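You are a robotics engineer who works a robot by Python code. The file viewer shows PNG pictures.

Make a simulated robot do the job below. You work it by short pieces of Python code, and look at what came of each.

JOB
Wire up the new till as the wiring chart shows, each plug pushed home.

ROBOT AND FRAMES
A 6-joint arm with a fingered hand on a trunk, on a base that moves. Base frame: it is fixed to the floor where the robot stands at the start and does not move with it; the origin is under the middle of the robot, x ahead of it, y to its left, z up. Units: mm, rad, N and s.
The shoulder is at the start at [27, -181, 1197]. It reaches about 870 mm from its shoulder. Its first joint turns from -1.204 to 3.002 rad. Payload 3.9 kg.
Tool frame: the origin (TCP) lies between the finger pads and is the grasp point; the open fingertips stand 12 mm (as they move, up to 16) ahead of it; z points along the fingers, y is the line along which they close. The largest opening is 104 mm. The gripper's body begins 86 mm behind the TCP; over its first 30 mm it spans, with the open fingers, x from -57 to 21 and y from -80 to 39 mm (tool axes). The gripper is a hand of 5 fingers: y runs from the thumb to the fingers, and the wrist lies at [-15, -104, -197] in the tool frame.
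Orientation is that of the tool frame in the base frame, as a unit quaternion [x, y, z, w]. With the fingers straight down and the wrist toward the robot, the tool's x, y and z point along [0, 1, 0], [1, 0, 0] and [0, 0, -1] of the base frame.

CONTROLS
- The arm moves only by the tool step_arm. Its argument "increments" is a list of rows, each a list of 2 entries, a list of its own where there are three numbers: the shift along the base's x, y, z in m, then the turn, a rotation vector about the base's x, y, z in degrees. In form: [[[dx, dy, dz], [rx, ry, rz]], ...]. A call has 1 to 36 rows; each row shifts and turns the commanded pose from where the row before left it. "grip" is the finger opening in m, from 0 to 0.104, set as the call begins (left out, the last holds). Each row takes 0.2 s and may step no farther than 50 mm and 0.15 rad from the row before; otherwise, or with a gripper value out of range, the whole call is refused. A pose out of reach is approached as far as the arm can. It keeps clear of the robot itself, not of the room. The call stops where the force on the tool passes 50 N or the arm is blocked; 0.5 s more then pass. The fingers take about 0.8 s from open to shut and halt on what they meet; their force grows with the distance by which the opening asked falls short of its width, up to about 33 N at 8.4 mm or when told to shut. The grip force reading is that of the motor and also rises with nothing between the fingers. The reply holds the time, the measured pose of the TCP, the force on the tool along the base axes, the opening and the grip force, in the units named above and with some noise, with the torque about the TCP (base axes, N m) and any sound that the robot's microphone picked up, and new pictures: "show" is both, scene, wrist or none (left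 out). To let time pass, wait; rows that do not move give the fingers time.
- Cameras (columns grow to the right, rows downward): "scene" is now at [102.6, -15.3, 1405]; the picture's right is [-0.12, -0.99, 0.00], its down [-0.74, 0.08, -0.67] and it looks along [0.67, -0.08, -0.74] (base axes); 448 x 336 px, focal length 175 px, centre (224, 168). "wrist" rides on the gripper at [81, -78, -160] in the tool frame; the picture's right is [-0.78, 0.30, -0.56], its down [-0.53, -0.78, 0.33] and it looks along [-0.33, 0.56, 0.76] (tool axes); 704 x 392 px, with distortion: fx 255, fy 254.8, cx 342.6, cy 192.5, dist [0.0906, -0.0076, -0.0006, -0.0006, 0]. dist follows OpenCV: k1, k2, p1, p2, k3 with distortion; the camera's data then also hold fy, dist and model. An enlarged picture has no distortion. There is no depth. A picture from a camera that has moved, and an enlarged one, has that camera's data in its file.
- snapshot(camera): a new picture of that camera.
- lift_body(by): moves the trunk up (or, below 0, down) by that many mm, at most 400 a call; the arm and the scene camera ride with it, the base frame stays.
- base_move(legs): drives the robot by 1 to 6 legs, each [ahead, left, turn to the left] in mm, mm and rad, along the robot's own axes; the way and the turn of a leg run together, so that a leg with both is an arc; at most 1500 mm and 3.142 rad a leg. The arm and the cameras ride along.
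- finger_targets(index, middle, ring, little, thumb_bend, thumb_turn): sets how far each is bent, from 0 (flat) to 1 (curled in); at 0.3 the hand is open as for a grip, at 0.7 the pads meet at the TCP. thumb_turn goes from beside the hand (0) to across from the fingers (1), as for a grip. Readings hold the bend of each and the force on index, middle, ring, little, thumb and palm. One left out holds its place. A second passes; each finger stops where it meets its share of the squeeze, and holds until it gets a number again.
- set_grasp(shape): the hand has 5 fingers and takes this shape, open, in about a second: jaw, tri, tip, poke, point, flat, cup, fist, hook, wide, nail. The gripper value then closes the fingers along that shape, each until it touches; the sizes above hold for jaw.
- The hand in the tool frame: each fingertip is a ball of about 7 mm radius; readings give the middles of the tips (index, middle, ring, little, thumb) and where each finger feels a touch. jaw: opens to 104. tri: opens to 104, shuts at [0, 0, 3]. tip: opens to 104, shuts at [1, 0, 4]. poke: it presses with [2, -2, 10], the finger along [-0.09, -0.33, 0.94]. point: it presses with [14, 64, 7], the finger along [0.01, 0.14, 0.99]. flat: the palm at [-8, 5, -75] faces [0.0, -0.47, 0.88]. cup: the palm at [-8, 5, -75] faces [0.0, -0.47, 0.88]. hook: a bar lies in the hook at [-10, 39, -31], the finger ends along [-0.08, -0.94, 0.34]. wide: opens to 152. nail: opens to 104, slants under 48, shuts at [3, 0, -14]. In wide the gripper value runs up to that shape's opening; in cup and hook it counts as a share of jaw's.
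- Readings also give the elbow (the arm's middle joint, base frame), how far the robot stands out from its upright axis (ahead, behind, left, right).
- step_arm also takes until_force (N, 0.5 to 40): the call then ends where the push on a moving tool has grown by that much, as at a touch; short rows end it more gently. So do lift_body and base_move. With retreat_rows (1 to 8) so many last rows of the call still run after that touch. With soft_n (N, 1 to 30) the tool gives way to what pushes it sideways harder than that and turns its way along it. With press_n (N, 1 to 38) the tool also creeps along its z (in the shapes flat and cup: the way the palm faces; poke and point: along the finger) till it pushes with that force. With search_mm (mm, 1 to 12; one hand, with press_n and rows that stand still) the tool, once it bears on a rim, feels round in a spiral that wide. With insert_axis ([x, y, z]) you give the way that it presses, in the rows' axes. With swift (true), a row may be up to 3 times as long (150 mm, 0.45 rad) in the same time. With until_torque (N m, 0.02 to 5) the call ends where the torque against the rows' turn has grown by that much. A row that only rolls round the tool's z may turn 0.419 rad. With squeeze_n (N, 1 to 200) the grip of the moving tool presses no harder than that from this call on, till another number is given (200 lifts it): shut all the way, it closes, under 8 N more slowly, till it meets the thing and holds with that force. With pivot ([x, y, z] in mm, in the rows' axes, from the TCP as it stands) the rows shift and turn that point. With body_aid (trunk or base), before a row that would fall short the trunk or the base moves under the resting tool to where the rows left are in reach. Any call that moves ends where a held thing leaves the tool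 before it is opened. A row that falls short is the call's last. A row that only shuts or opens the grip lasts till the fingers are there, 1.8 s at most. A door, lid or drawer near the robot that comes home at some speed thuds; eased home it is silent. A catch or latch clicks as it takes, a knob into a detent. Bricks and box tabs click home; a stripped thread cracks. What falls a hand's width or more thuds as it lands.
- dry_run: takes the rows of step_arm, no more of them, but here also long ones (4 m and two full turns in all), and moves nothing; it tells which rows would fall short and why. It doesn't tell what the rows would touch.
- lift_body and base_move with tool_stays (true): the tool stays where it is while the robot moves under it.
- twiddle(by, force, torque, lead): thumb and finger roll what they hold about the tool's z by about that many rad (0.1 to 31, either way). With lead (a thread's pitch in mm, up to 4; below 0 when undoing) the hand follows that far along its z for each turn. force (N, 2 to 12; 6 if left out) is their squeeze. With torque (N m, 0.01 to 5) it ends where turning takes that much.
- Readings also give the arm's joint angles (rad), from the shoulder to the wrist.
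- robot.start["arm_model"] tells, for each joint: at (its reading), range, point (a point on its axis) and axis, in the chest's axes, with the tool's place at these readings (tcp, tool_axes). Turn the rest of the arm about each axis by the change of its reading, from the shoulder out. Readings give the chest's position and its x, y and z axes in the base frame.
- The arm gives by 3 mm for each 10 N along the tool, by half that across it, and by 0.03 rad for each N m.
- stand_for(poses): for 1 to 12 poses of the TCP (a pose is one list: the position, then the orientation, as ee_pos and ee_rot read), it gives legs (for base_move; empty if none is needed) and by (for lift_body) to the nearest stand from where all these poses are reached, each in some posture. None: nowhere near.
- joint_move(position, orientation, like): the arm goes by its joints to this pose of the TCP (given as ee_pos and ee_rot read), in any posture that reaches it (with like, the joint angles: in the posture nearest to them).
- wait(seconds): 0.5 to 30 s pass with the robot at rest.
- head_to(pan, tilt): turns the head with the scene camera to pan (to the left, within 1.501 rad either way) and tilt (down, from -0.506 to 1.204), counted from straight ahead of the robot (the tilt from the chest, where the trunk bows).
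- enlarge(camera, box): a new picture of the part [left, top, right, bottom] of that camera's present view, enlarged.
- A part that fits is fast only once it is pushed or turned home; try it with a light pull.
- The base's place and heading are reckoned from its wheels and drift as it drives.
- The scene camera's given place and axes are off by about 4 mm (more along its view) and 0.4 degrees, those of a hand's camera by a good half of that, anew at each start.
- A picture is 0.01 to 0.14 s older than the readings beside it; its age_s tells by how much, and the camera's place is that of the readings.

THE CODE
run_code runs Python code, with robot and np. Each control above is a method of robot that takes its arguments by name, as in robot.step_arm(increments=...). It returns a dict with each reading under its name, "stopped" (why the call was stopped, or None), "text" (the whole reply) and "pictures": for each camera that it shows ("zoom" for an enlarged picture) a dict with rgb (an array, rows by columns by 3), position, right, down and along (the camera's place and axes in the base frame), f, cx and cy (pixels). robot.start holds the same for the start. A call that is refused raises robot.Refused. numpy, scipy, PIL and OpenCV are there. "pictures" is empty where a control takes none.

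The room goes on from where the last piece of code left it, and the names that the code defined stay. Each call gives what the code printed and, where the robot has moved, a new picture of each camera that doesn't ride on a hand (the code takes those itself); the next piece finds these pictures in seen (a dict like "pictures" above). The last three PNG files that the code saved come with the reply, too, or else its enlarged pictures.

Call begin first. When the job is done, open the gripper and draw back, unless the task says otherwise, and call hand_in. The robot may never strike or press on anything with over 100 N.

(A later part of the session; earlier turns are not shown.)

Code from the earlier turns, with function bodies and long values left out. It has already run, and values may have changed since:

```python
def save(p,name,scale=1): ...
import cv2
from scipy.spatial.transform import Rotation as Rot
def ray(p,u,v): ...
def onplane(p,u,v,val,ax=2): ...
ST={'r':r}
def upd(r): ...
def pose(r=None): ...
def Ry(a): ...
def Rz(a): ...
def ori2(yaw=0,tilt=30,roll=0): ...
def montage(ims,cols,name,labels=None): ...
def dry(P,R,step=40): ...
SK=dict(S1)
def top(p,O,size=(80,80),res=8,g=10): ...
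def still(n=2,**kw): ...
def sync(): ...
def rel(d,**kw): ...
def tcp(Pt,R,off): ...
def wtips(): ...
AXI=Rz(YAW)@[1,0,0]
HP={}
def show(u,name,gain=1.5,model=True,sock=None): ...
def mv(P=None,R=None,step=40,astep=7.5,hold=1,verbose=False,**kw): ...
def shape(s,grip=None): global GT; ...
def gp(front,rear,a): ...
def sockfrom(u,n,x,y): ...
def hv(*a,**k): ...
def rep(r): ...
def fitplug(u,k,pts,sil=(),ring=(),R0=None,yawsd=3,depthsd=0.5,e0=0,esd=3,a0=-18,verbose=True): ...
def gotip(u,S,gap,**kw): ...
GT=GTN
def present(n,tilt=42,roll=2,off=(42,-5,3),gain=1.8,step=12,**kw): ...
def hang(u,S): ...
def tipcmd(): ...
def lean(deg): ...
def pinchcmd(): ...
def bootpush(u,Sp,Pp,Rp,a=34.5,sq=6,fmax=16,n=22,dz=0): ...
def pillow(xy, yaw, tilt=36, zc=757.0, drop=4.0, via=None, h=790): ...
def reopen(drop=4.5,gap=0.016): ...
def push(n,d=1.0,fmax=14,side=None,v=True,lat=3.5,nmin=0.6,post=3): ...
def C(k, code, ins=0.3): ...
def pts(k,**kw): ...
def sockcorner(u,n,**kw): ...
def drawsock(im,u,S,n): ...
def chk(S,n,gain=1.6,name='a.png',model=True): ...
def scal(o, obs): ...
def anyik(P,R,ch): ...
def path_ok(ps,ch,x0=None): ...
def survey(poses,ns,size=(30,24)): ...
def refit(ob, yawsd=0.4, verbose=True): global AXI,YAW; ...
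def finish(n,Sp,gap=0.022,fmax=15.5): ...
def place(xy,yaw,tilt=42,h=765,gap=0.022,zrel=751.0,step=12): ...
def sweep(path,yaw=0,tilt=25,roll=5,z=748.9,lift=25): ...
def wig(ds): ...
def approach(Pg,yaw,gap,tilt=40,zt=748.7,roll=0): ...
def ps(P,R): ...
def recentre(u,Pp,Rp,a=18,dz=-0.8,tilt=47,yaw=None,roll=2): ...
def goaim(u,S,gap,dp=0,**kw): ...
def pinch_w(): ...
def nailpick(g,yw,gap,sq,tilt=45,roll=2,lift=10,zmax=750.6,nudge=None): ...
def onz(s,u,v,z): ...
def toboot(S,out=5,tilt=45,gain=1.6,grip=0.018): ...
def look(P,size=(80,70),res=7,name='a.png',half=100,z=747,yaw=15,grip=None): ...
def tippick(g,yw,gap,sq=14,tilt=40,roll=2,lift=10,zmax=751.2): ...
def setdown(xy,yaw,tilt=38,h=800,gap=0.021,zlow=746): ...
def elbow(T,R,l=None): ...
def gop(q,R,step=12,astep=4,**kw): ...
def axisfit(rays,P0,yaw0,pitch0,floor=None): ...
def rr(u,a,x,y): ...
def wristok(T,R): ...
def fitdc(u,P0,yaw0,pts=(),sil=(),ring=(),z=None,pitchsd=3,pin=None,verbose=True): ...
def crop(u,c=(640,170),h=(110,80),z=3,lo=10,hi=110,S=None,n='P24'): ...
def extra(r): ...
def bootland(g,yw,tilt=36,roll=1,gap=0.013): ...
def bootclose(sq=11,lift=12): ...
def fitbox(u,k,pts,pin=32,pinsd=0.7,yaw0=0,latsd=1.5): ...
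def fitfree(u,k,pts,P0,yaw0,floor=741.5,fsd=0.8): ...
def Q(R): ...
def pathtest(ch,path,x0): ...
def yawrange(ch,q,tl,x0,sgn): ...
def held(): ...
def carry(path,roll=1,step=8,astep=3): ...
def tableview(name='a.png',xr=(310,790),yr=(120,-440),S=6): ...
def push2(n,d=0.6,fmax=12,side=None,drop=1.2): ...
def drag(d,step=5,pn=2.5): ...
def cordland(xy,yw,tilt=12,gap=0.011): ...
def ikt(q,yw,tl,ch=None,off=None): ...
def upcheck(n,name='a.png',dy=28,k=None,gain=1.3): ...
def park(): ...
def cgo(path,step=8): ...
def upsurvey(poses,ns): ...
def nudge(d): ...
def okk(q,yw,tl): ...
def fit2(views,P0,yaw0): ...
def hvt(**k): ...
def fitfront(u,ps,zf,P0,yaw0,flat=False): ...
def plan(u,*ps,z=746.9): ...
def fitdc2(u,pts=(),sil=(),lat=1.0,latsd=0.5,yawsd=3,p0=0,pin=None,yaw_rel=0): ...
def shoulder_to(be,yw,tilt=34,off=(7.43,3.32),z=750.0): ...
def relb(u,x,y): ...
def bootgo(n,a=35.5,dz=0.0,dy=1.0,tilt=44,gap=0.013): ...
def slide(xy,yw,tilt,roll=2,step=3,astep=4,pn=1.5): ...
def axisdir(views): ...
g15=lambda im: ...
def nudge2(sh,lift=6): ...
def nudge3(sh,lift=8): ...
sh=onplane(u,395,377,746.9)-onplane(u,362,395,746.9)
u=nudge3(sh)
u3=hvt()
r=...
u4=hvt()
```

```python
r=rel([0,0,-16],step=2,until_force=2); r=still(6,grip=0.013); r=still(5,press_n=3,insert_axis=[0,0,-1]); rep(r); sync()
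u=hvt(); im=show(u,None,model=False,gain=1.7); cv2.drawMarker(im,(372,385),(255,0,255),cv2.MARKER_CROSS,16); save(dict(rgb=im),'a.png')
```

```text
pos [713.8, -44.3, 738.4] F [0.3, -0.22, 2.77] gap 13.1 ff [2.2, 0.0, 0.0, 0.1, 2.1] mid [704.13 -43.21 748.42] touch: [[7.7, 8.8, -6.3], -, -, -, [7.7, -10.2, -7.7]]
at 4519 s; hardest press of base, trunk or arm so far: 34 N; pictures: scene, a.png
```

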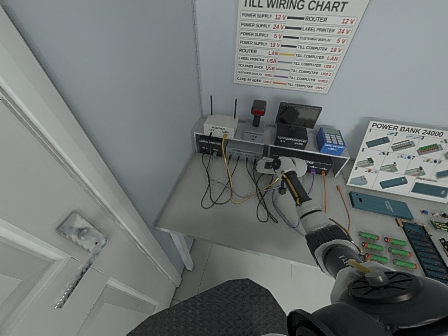

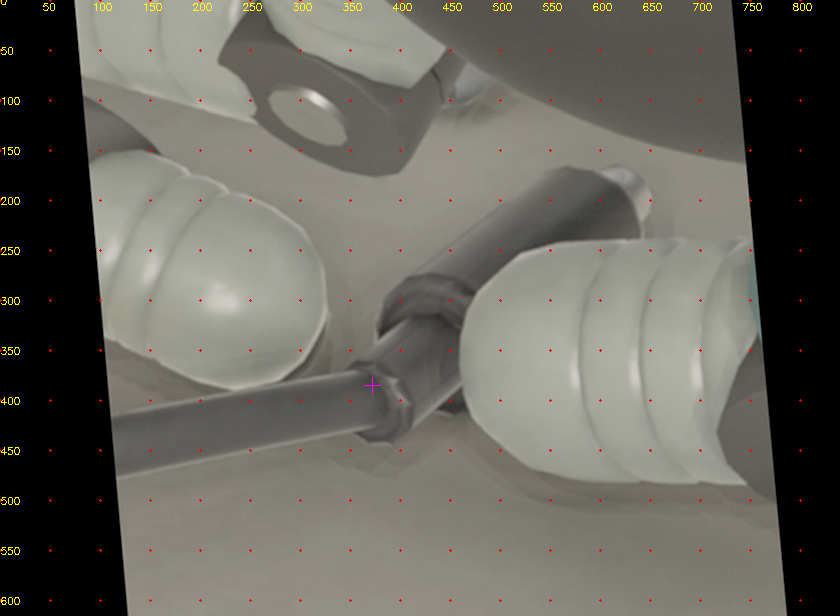

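```python
TPL=u['rgb'][268:445,350:440].astype(np.float32).mean(2).copy(); TPL0=np.array([374,401.])
def bootpos(u):
    g=u['rgb'].astype(np.float32).mean(2); m=cv2.matchTemplate(np.ascontiguousarray(g[218:495,300:490]),TPL,cv2.TM_CCOEFF_NORMED); _,sc,_,loc=cv2.minMaxLoc(m)
    p=TPL0+np.array(loc)-50; ab=np.linalg.solve([[-8,14],[7.5,4]],p-[378,382]); print('boot',p,'score',round(sc,2),'depth,lat',ab.round(2)); return p,ab,sc
p,ab,sc=bootpos(u)
for k in range(5):
    yh=np.degrees(np.arctan2(-pose()[1][0,1],pose()[1][1,1]))
    u=nudge3(Rz(yh)@[1.1-ab[0],-0.6*(ab[1]-0.2),0],lift=7); p,ab,sc=bootpos(u)
    if sc<0.7 or (0.8<ab[0]<1.45 and abs(ab[1])<1.5): break
```

```text
boot [374. 401.] score 1.0 depth,lat [2.06 0.89]
0 [-3.54 -0.12  6.24]
1 [ 0.26 -1.62  4.94]
2 [-2.54 -0.22  6.64]
3 [-0.34  0.38  4.34]
landed [-1.36  0.08  0.66]
pos [712.6, -44.1, 738.1] F [0.33, 0.35, 2.45] gap 13.8 ff [0.4, 0.1, 0.0, 0.0, 2.7] mid [702.76 -42.93 748.79] touch: [-, -, -, -, [7.4, -8.4, -7.8]] 
moved [-1.36  0.05  0.53]
boot [369. 394.] score 0.95 depth,lat [1.49 0.21]
0 [0.03 0.24 5.63]
1 [0.03 0.34 5.83]
2 [-0.37  0.84  5.53]
3 [-1.07 -0.86  5.23]
landed [-0.87 -0.97 -1.61]
pos [712.1, -45.0, 738.4] F [0.44, -0.06, 2.49] gap 13.8 ff [1.5, 0.0, 0.1, 0.0, 2.2] mid [701.84 -44.41 748.78] touch: [[7.3, 8.7, -7.6], -, -, -, [8.4, -10.4, -8.0]] 
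moved [-0.92 -1.48 -0.01]
boot [358. 388.] score 0.94 depth,lat [ 1.2  -0.74]
at 4536 s; hardest press of base, trunk or arm so far: 34 N; pictures: scene, a.png
```

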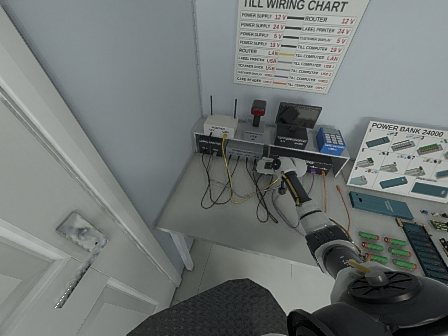

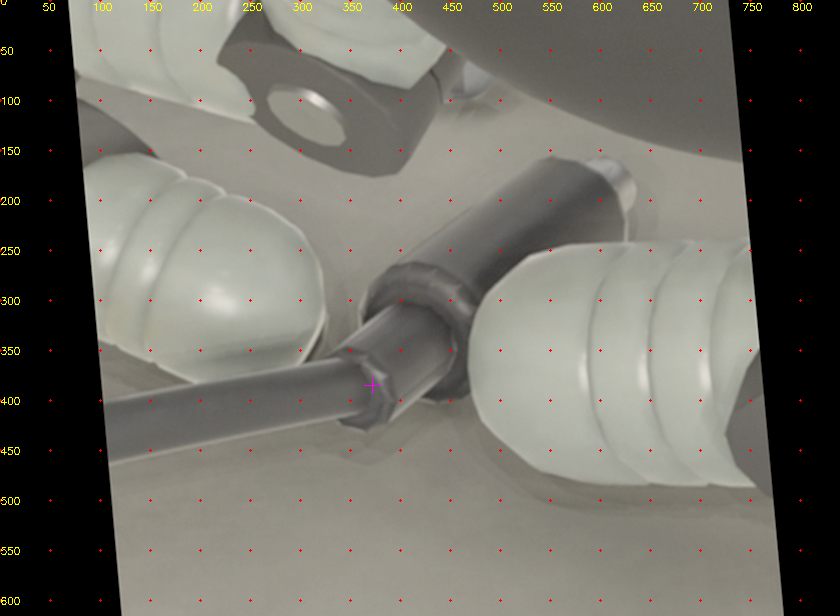

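```python
r=still(7,grip=0.0,squeeze_n=10,press_n=3,insert_axis=[0,0,-1]); rep(r); u3=hvt()
sync(); r=rel([0,0,12],step=3); rep(r); u4=hvt()
montage([show(x,None,model=False,gain=1.7) for x in (u3,u4)],2,'a.png')
```

```text
pos [712.0, -44.6, 738.7] F [0.04, 0.82, 3.37] gap 5.8 ff [9.8, 0.0, 0.0, 0.0, 8.6] mid [701.34 -46.19 748.94] touch: [[1.3, 3.0, -7.9], -, -, -, [-0.3, -7.9, -7.6]] 
pos [712.7, -46.2, 748.5] F [0.1, 0.4, -0.3] gap 4.5 ff [4.5, 0.1, 0.1, 0.0, 4.6] mid [702.84 -48.19 758.11] touch: [[-1.9, 2.8, -6.9], -, -, -, [-0.4, -6.6, -7.3]]
at 4540 s; hardest press of base, trunk or arm so far: 34 N; pictures: scene, a.png
```

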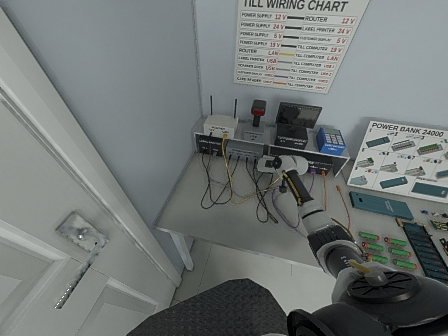

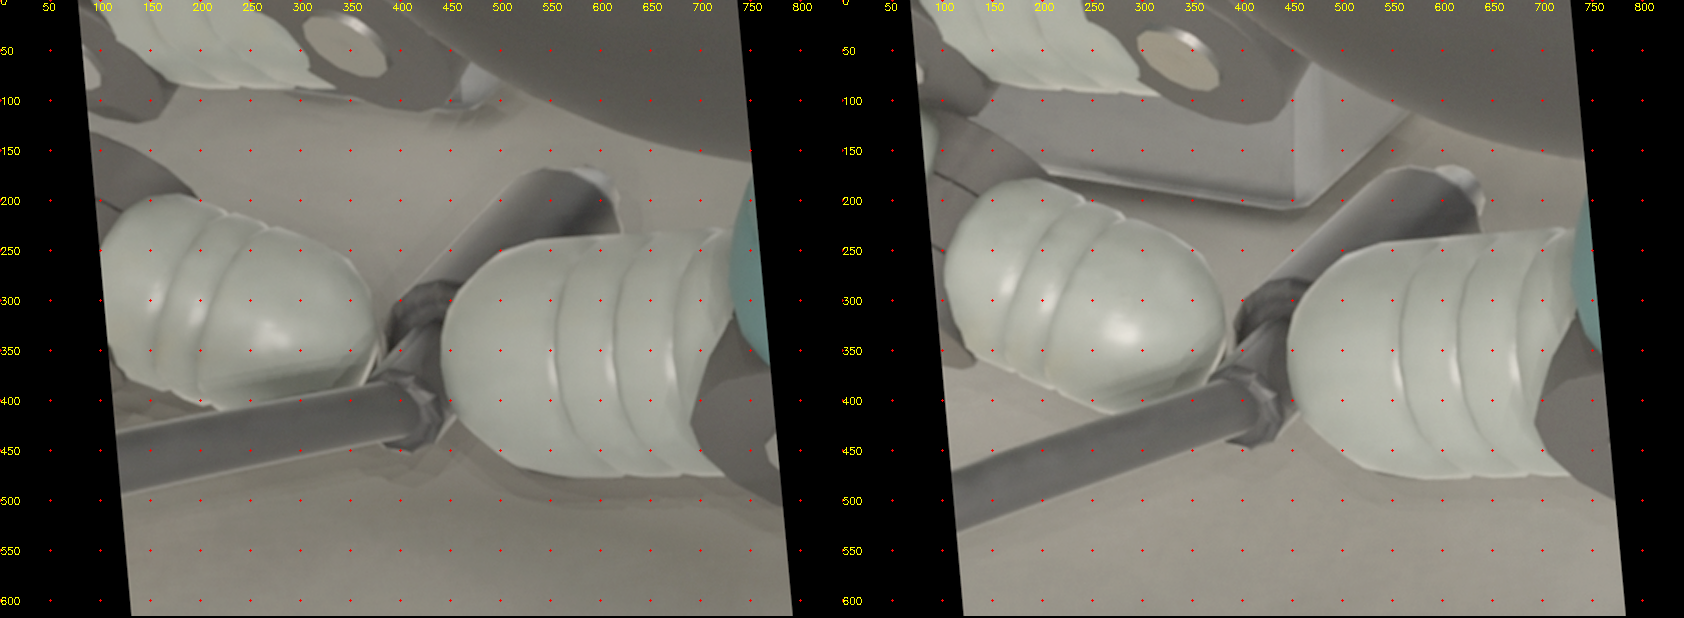

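```python
montage([crop(u3,c=(590,200),h=(70,55),z=5,lo=40,hi=190),crop(u4,c=(600,200),h=(70,55),z=5,lo=40,hi=190),crop(u3,c=(410,400),h=(70,55),z=5,lo=20,hi=170),crop(u4,c=(410,400),h=(70,55),z=5,lo=20,hi=170)],2,'a.png')
```

```text
at 4540 s; hardest press of base, trunk or arm so far: 34 N; pictures: a.png
```

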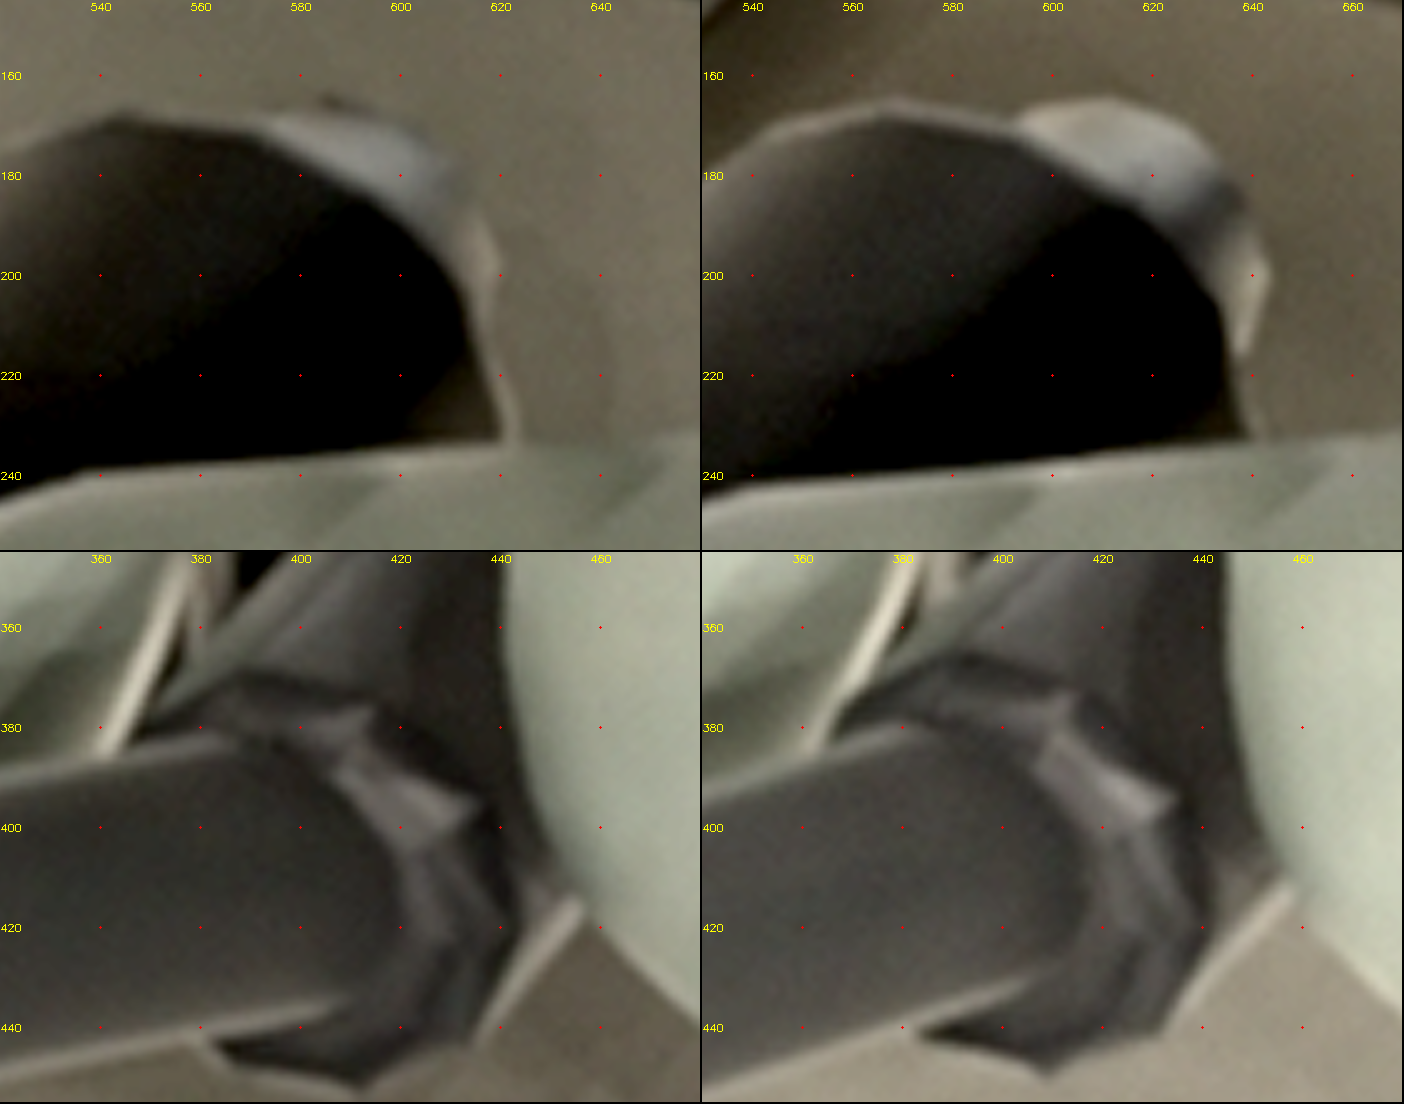

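```python
X=plan(u3,(400,410),(587,197),z=747.2); L0=np.linalg.norm(X[1]-X[0]); P3,R3=u3['tool']; print('pinch rel',Rz(-np.degrees(np.arctan2(*(X[1]-X[0])[1::-1])))@(P3+R3@u3['mid']-X[0]))
D0=np.linalg.norm(X[0]-u3['position'])
def fitBP(u,b,p,D=None,L=None,atip=6.25):
    D=D or D0; L=L or L0
    o,d=ray(u,*b); d=d/np.linalg.norm(d); B=o+d*D; o,e=ray(u,*p); e=e/np.linalg.norm(e); t=(B-o)@e; h2=L*L-np.sum((B-o-e*t)**2); Q=o+e*(t+np.sqrt(max(h2,0)))
    ax=(Q-B)/np.linalg.norm(Q-B); yw=np.degrees(np.arctan2(ax[1],ax[0])); pt=np.degrees(np.arcsin(ax[2])); Rp=Rz(yw)@Ry(-pt); Pp=Q-ax*atip; P,R=u['tool']
    HP.update(k='dc',P=R.T@(Pp-P),R=R.T@Rp); print('front',Pp.round(1),'yaw',round(yw,1),'pitch',round(pt,1),'pinch in plug',(Rp.T@(P+R@u['mid']-Pp)).round(1)); return Pp,Rp
Pp,Rp=fitBP(u4,(399,407),(611,197)); im0=show(u4,None,gain=1.7)
ok=carry([([695,-60,790],-8,44),([690,-85,850],-8,46),([700,-100,897],-8,44)],roll=1,step=12,astep=4)
u5=hvt(); montage([im0,show(u5,None,gain=1.7)],2,'a.png')
```

```text
[[694.8, -48.0, 747.2], [735.9, -48.4, 747.2]] yaw -0.6 len 41.2
pinch rel [6.87 1.66 3.24]
front [730.1 -50.7 757.3] yaw -3.5 pitch 0.1 pinch in plug [-27.2   1.5   2. ]
[695, -60, 790] -8 gap 4.4 4.4 4.5 [-0.1, -0.1, 0.6] 
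[690, -85, 850] -8 gap 4.4 4.6 4.4 [-0.5, 0.6, 0.1] 
[700, -100, 897] -8 gap 4.4 4.5 4.4 [-1.0, -0.3, 0.1]
at 4545 s; hardest press of base, trunk or arm so far: 34 N; pictures: scene, a.png
```

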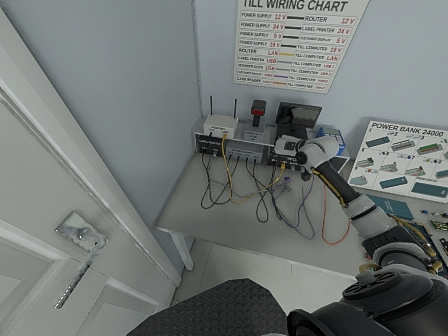

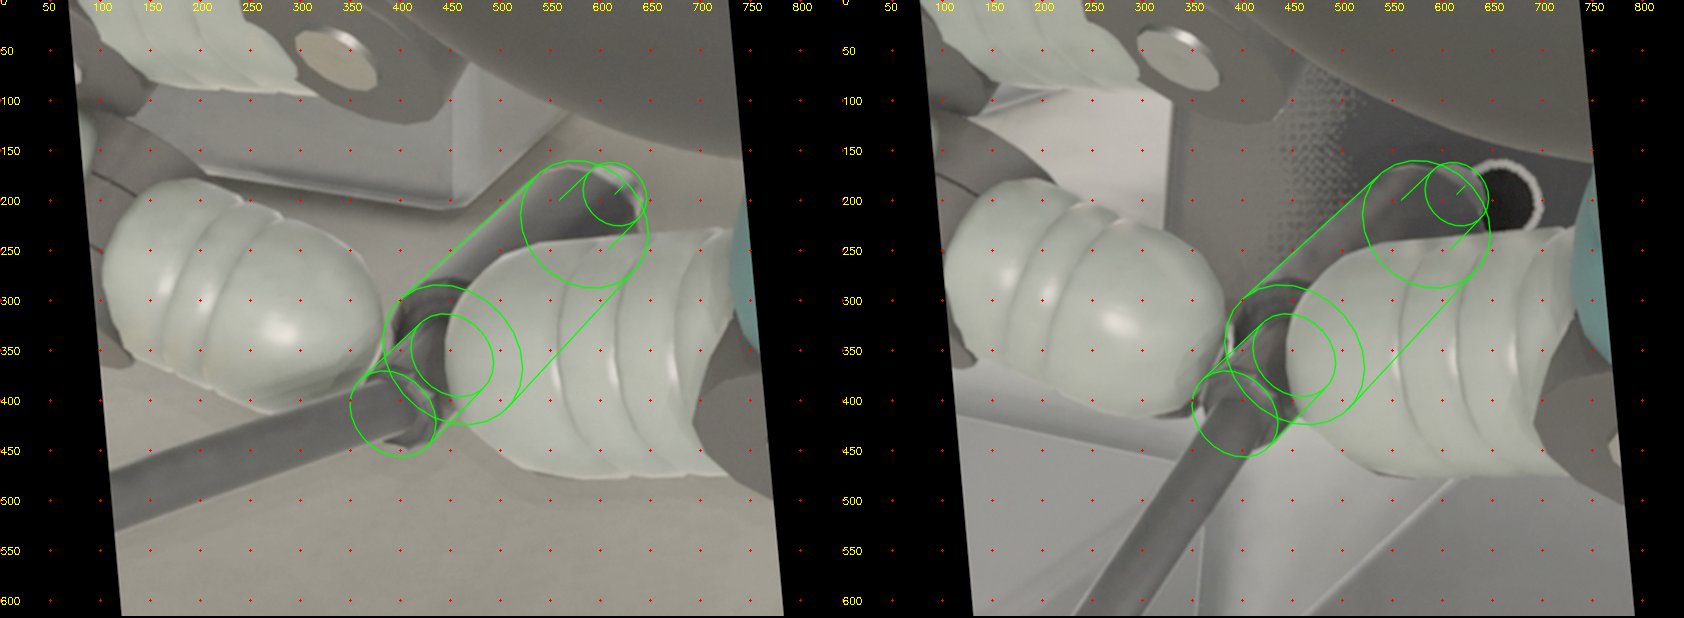

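```python
S=sockfrom(u5,'D5',661,198); print(S-SK['D5'])
r=goaim(u5,S,5.0); rep(r); u6=hvt(); P,R=u6['tool']; print('tip',P+R@(HP['P']+HP['R']@[9,0,0]),Rot.from_matrix(R@HP['R']).as_euler('ZYX',degrees=True))
im=drawsock(show(u6,None,gain=1.7),u6,S,'D5'); montage([im,crop(u6,c=(630,180),h=(80,62),z=5,lo=20,hi=190,S=S,n='D5')],2,'a.png')
```

```text
[ 0.   -0.25  1.76]
pos [730.0, -98.5, 884.8] F [0.2, 1.3, 0.8] gap 4.4 ff [4.5, 0.0, 0.0, 0.0, 4.4] mid [ 720.31 -100.62  894.55] touch: [[-0.5, 3.7, -6.9], -, -, -, [-0.7, -6.9, -6.9]] 
tip [ 757.06 -103.43  893.2 ] [-1.7   0.31 -1.27]
at 4547 s; hardest press of base, trunk or arm so far: 34 N; pictures: scene, a.png
```

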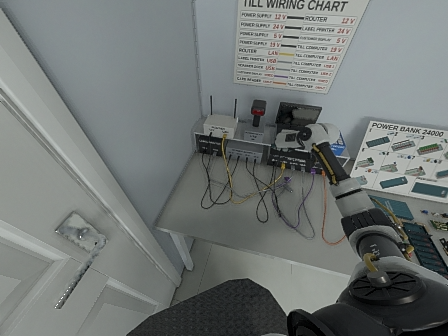

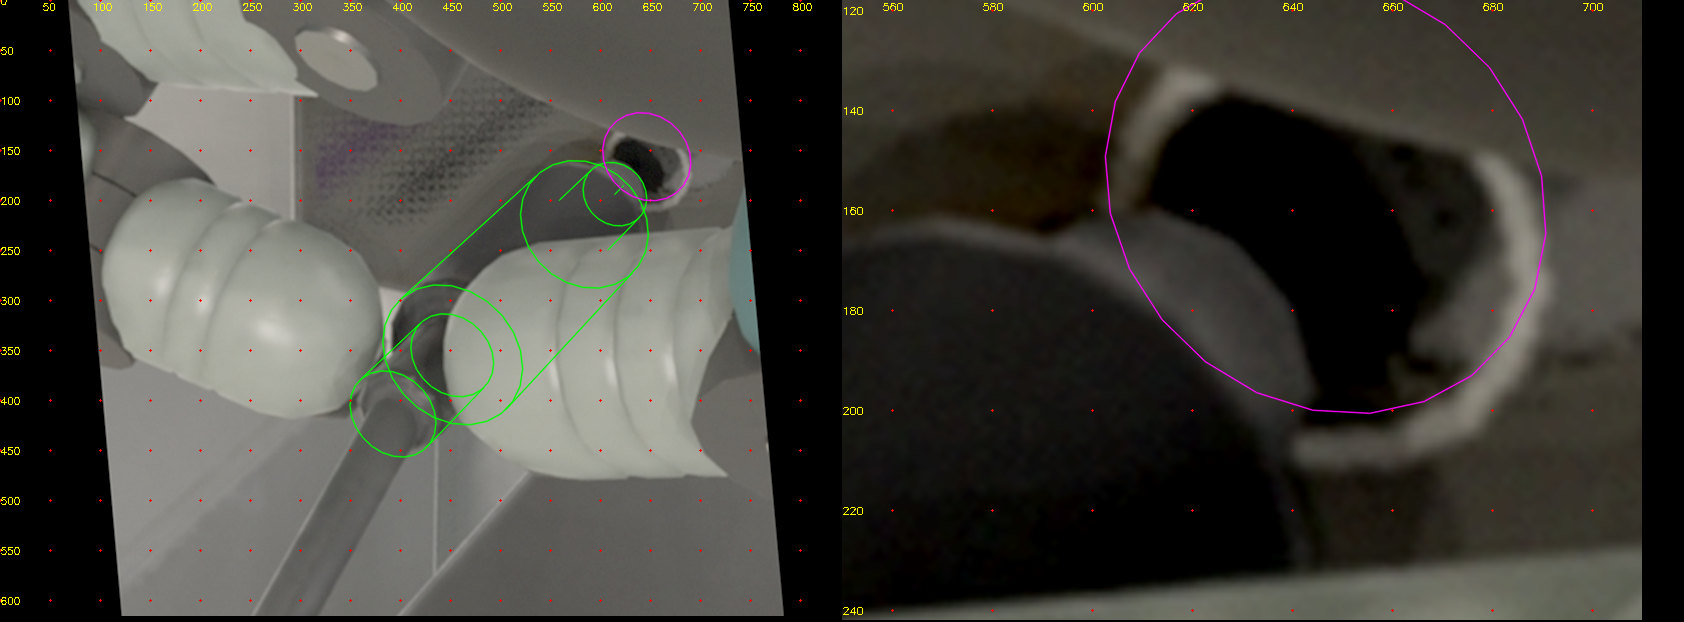

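```python
S=sockfrom(u6,'D5',647,166); print(S)
sn=push(4,d=0.9,fmax=1.2); u7=hvt(); P,R=u7['tool']; print('tip',P+R@(HP['P']+HP['R']@[9,0,0]))
im=drawsock(show(u7,None,gain=1.7),u7,S,'D5'); montage([im,crop(u7,c=(620,190),h=(80,62),z=5,lo=20,hi=190,S=S,n='D5')],2,'a.png'); rep(ST['r'])
```

```text
[ 762.28 -103.82  893.02]
1: x731 F(0.3 -0.3 -0.3) N4/4 | 2: x732 F(0.4 0.1 0.3) N4/4 | 3: x734 F(-0.7 -0.1 -0.2) N4/4 | 4: x734 F(-1.2 0.1 -0.3) N5/5
tip [ 760.44 -103.55  893.59]
pos [733.9, -98.5, 886.0] F [-1.3, 0.45, -0.21] gap 4.5 ff [4.6, 0.0, 0.0, 0.0, 4.6] mid [723.51 -99.97 895.14] touch: [[-0.8, 2.0, -7.2], -, -, -, [-1.2, -7.0, -7.0]]
at 4551 s; hardest press of base, trunk or arm so far: 34 N; pictures: scene, a.png
```

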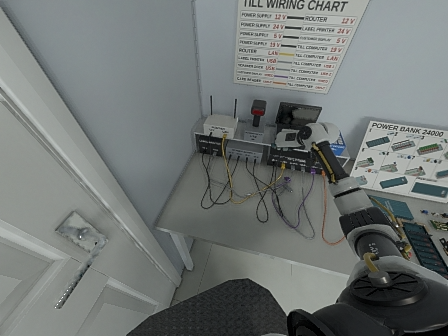

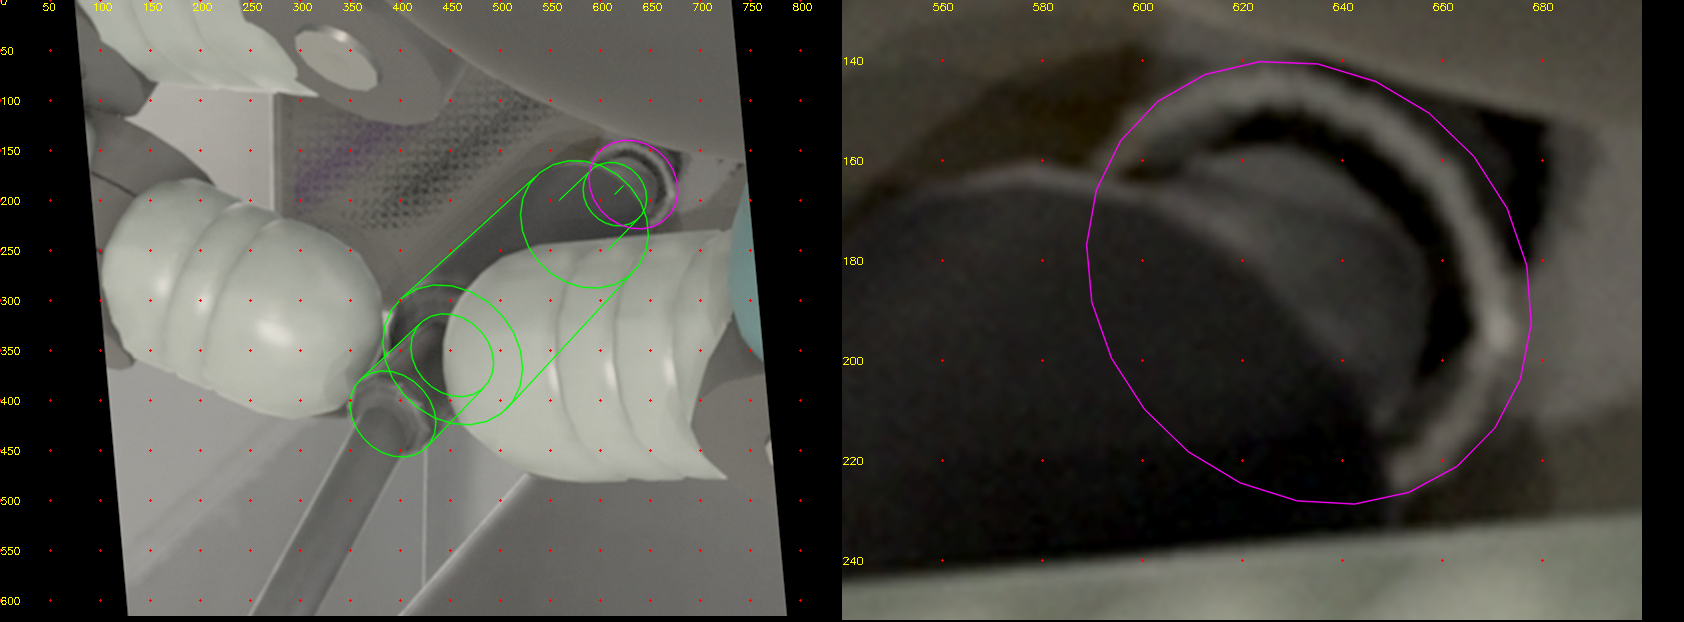

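```python
sn=push2(5,d=0.7,fmax=4,side=[0,-0.25,0.1]); u8=hvt(); P,R=u8['tool']; print('tip',P+R@(HP['P']+HP['R']@[9,0,0]))
im=drawsock(show(u8,None,gain=1.7),u8,S,'D5'); montage([im,crop(u8,c=(610,200),h=(80,62),z=5,lo=20,hi=190,S=S,n='D5')],2,'a.png'); rep(ST['r'])
```

```text
1: x736 F(-1.8 0.0 -0.4) N4/5
1: x736 F(-1.6 0.1 0.1) N4/5
1: x736 F(-1.9 0.1 -0.5) N7/7
1: x737 F(-2.5 -0.5 -0.5) N7/6
1: x739 F(-1.3 0.3 0.4) N0/0 ['stopped in row 4: the held thing left the tool; the commanded pose is now the measured one']
tip [ 765.09 -104.48  891.8 ]
pos [738.8, -99.6, 883.7] F [0.26, 0.36, -0.15] gap 0.0 ff [0.0, 0.0, 0.0, 0.0, 0.0] mid [ 727.55 -100.28  893.89]
at 4557 s; hardest press of base, trunk or arm so far: 34 N; pictures: scene, a.png
```

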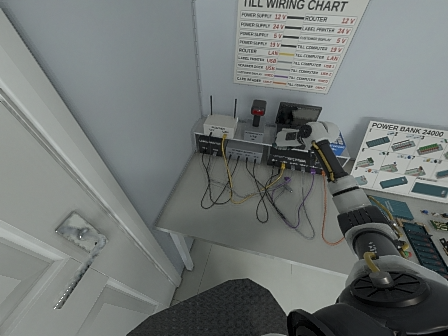

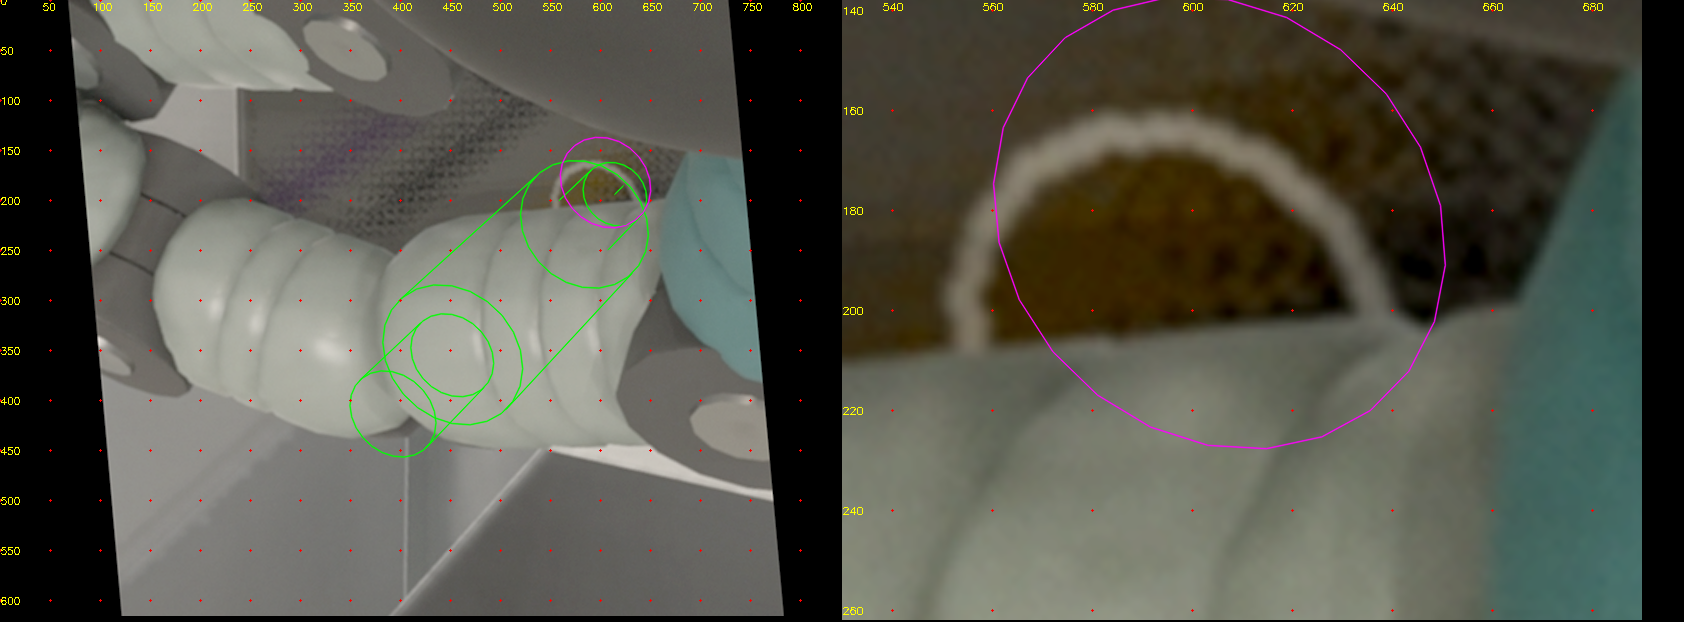

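```python
print(ST['r']['text'][:300]); rel([-40,0,10],step=15,grip=0.05); park(); sb=tableview('b.png',xr=(400,790),yr=(120,-300))
im=top(sb,[600,-80,745],size=(380,380),res=2.6,g=50); save(dict(rgb=g15(im)),'a.png')
```

```text
time_s: 4556.9
ee_pos: [738.8, -99.6, 883.7]
ee_rot: [0.047, 0.956, -0.013, 0.288]
wrist_force: [0.4, -0.1, 0.1]
mean force: [0.26, 0.36, -0.15]
wrist_torque: [0.0, 0.0, 0.02]
finger_gap: 0.0
gripper_force: 10.1
shape: nail
bend: [0.77, 1.0, 1.0, 1.0, 0.5, 1.0]
finger forces: [0.0, 0.0, 0.0, 0.0, 0.
at 4562 s; hardest press of base, trunk or arm so far: 34 N; pictures: scene, b.png, a.png
```

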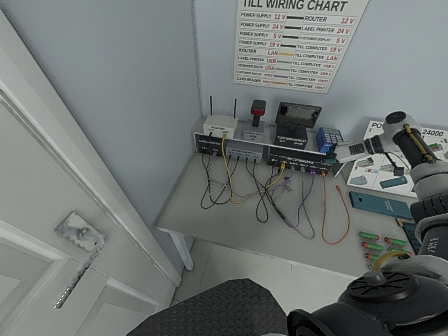

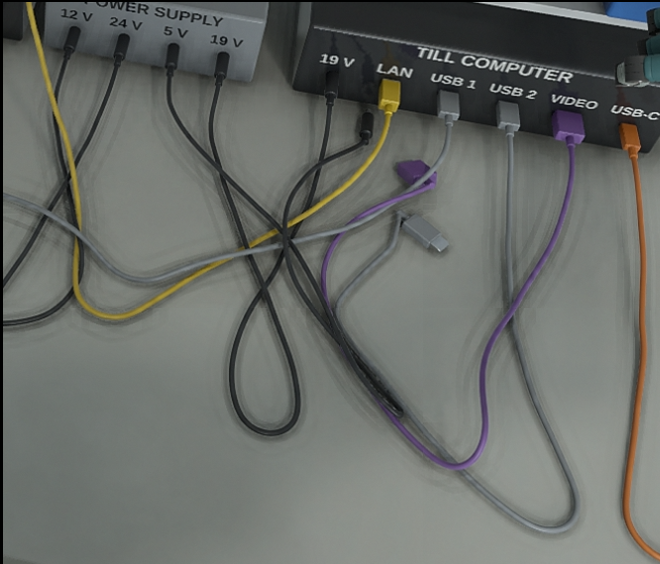

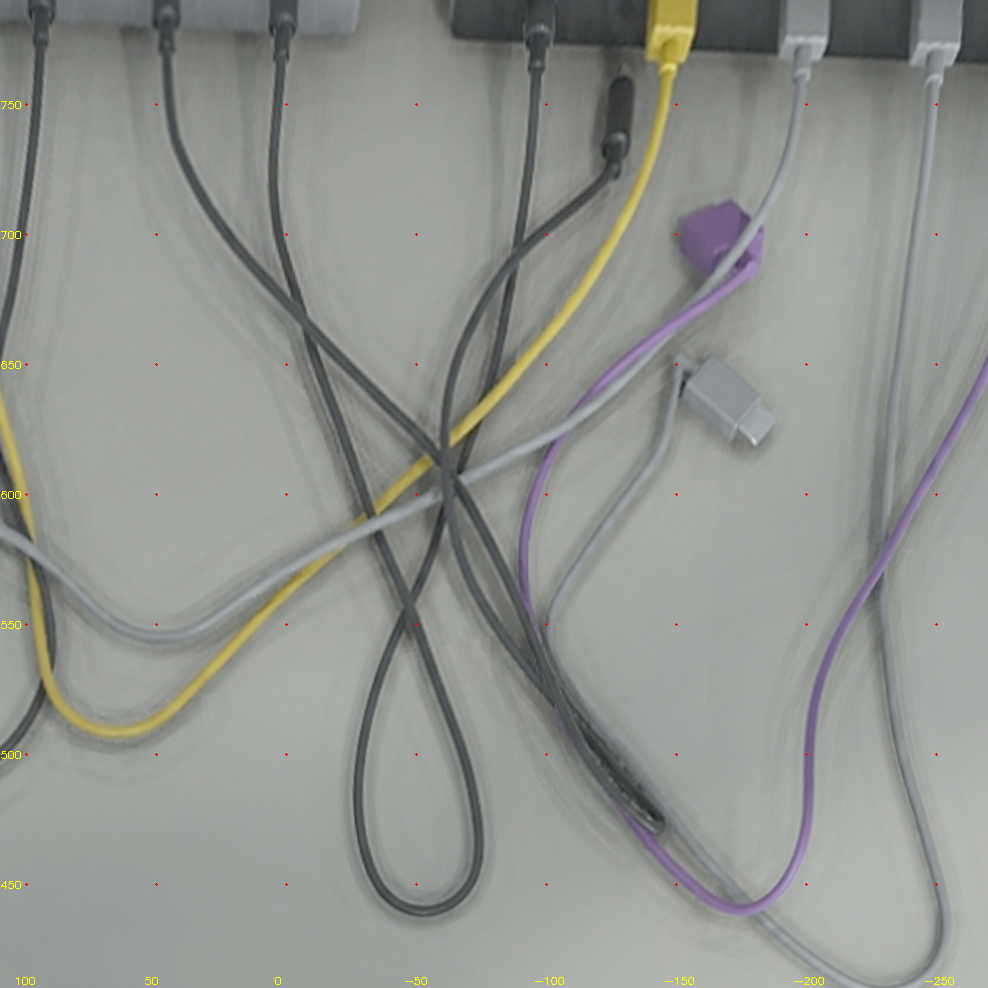

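```python
shape('tip',0.0); r=still(3,grip=0.0,squeeze_n=3)
def probe(n,dy,dz,tilt=55,yw=-2):
    R=ori2(yw,tilt,1); g=SK[n]+[0.026*dy,dy,dz]; T=tcp(g-AXI*22,R,GT); t=dry(T,R); print(n,t[:60],elbow(T,R))
    if 'short' in t: return
    mv(T+[-25,0,10],R,step=25,astep=6); mv(T,R,step=8); mv(T,R)
    r=mv(T+AXI*20,R,step=1.0,until_force=1.5); r=still(3); rep(r); P,Rm=pose()
    i,t_=wtips(); print('ball x - face model',(i-g)@AXI,(t_-g)@AXI)
    u=hv(size=(70,56),res=10,at=SK[n]); u['g']=g; rel(-AXI*15,step=5); return u
mv([640,-150,915],ori2(0,45),step=25)
uP=probe('D5',16,2)
if uP: save(dict(rgb=drawsock(show(uP,None,model=False,gain=1.7),uP,SK['D5'],'D5')),'a.png')
```

```text
pos [663.7, -253.2, 903.8] F [0.1, 0.2, -0.2] T [0.01, 0.01, -0.01] gap 0.3 ff [0.1, 0.0, 0.0, 0.0, 0.0, 0.1] | out of reach, approached as far as the arm can: row 2 (row 2: the arm can't take that pose from this posture; short by 6.0 mm and 0.017 rad) ; joints allow a turn about the tool's z of: [0.0, 0.0] ; hardest press of base, trunk or arm so far: 34 N
D5 every row is in reach (1.65, 1276)
pos [666.4, -244.1, 904.5] F [0.9, -0.4, 0.8] T [0.0, 0.0, -0.04] gap 0.3 ff [0.0, 0.0, 0.0, 0.1, 0.0, 0.0] | out of reach, approached as far as the arm can: row 1 (row 1: the arm can't take that pose from this posture; short by 18.0 mm and 0.052 rad) ; joints allow a turn about the tool's z of: [0.0, 0.0] ; hardest press of base, trunk or arm so far: 34 N
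pos [748.7, -85.3, 894.7] F [-0.86, -0.72, 0.55] gap 0.3 ff [0.0, 0.0, 0.0, 0.1, 0.1] mid [751.18 -87.6  892.81]  
ball x - face model -11.902988054952877 -11.105600568884125
at 4583 s; hardest press of base, trunk or arm so far: 34 N; pictures: scene, a.png
```

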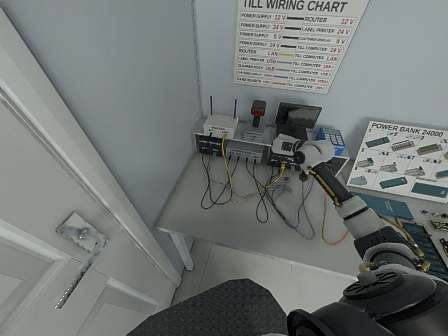

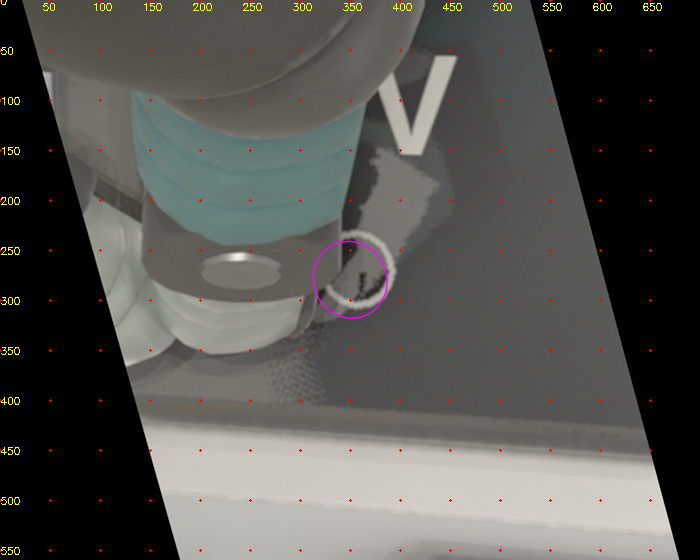

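```python
def probe(n,dy,dz,tilt=55,yw=-2,f=3):
    R=ori2(yw,tilt,1); g=SK[n]+[0.026*dy,dy,dz]; T=tcp(g-AXI*20,R,GT); t=dry(T,R); print(n,t[:60],elbow(T,R))
    if 'short' in t: return
    mv(T+[-10,0,0],R,step=20,astep=6); mv(T,R,step=8); mv(T,R)
    r=mv(T+AXI*20,R,step=1.0,until_force=f); out=[]
    for k in range(3):
        r=still(3); P,Rm=pose(); i,t_=wtips(); tl=[l for l in r['text'].split('\n') if l.startswith('touch')]
        tp=[np.array(x) for x in (r.get('touch') or []) if x is not None and not isinstance(x,str)]
        print('F',r['mean force'],r['finger forces'][0],r['finger forces'][4],'balls',round((i-g)@AXI,1),round((t_-g)@AXI,1),'touch',[round((P+Rm@x-g)@AXI,1) for x in tp],tl)
    u=hv(size=(70,56),res=10,at=SK[n]); u['g']=g; rel(-AXI*15,step=5); return u
uP=probe('D5',20,2); print([k for k in ST['r'].keys()])
uQ=probe('SUSB',24,2)
montage([drawsock(show(x,None,model=False,gain=1.7),x,SK[n],n) for x,n in ((uP,'D5'),(uQ,'SUSB')) if x],2,'a.png')
```

```text
D5 every row is in reach (1.63, 985)
F [-1.33, 0.47, 0.57] 0.1 0.0 balls -11.0 -10.4 touch [] []
F [-1.6, 0.0, 0.32] 0.0 0.0 balls -11.0 -10.4 touch [] []
F [-1.56, 0.31, 0.43] 0.0 0.1 balls -11.0 -10.4 touch [] []
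['stopped', 'text', 'time_s', 'ee_pos', 'ee_rot', 'wrist_force', 'wrist_torque', 'finger_gap', 'gripper_force', 'shape', 'bend', 'finger forces', 'fingertips', 'joint angles', 'elbow', "joints allow a turn about the tool's z of", 'trunk travel left (down, up)', 'robot x, y, heading', 'stands out', 'chest position', 'chest axes', 'head pan, tilt', 'hardest press of base, trunk or arm so far', 'pictures']
SUSB every row is in reach (1.55, 932)
F [-1.13, -0.48, 0.29] 0.0 0.0 balls -10.6 -10.0 touch [] []
F [-1.31, -0.58, 0.27] 0.0 0.0 balls -10.6 -10.0 touch [] []
F [-0.79, -0.42, -0.18] 0.0 0.0 balls -10.6 -10.0 touch [] []
at 4601 s; hardest press of base, trunk or arm so far: 34 N; pictures: scene, a.png
```

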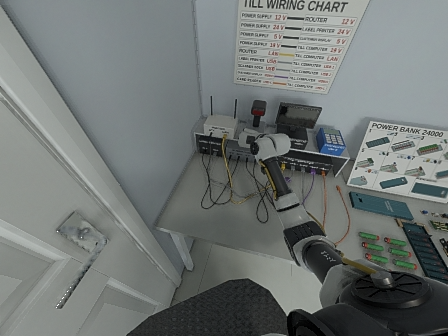

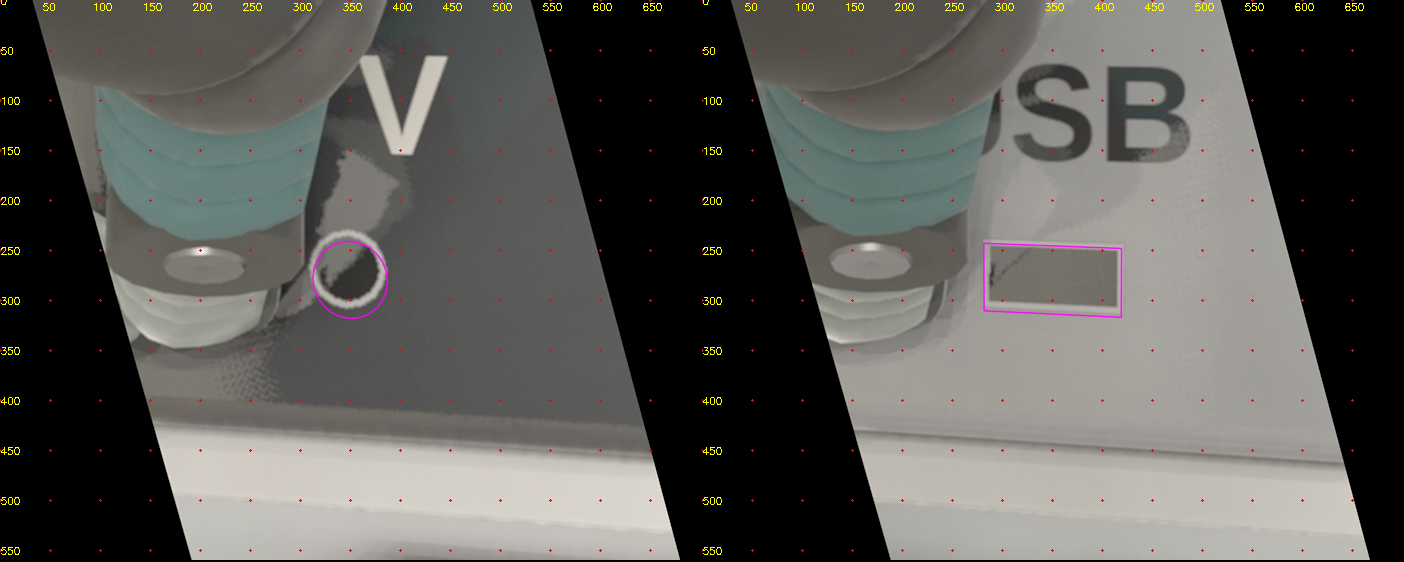

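```python
SK0={k:v.copy() for k,v in SK.items()}
for n in ('D5','DVID','SUSB','CUSBC'): SK[n]=SK[n]+[-2.2,-0.9,1.6]
r=still(3,grip=0.012)
mv(tcp([690,0,900],ori2(-2,40,1),GT),ori2(-2,40,1),step=20,astep=5)
R=ori2(-15,18,1); mv(tcp([665,-35,815],R,GT),R,step=15,astep=5); uA=hv(size=(120,100),res=7,at=np.array([675,-80,757.]),half=110)
R=ori2(-55,25,1); mv(tcp([660,-55,805],R,GT),R,step=15,astep=6); uB=hv(size=(120,100),res=7,at=np.array([675,-80,757.]),half=110)
montage([show(x,None,model=False,gain=1.8) for x in (uA,uB)],2,'a.png')
```

```text
at 4608 s; hardest press of base, trunk or arm so far: 34 N; pictures: scene, a.png
```

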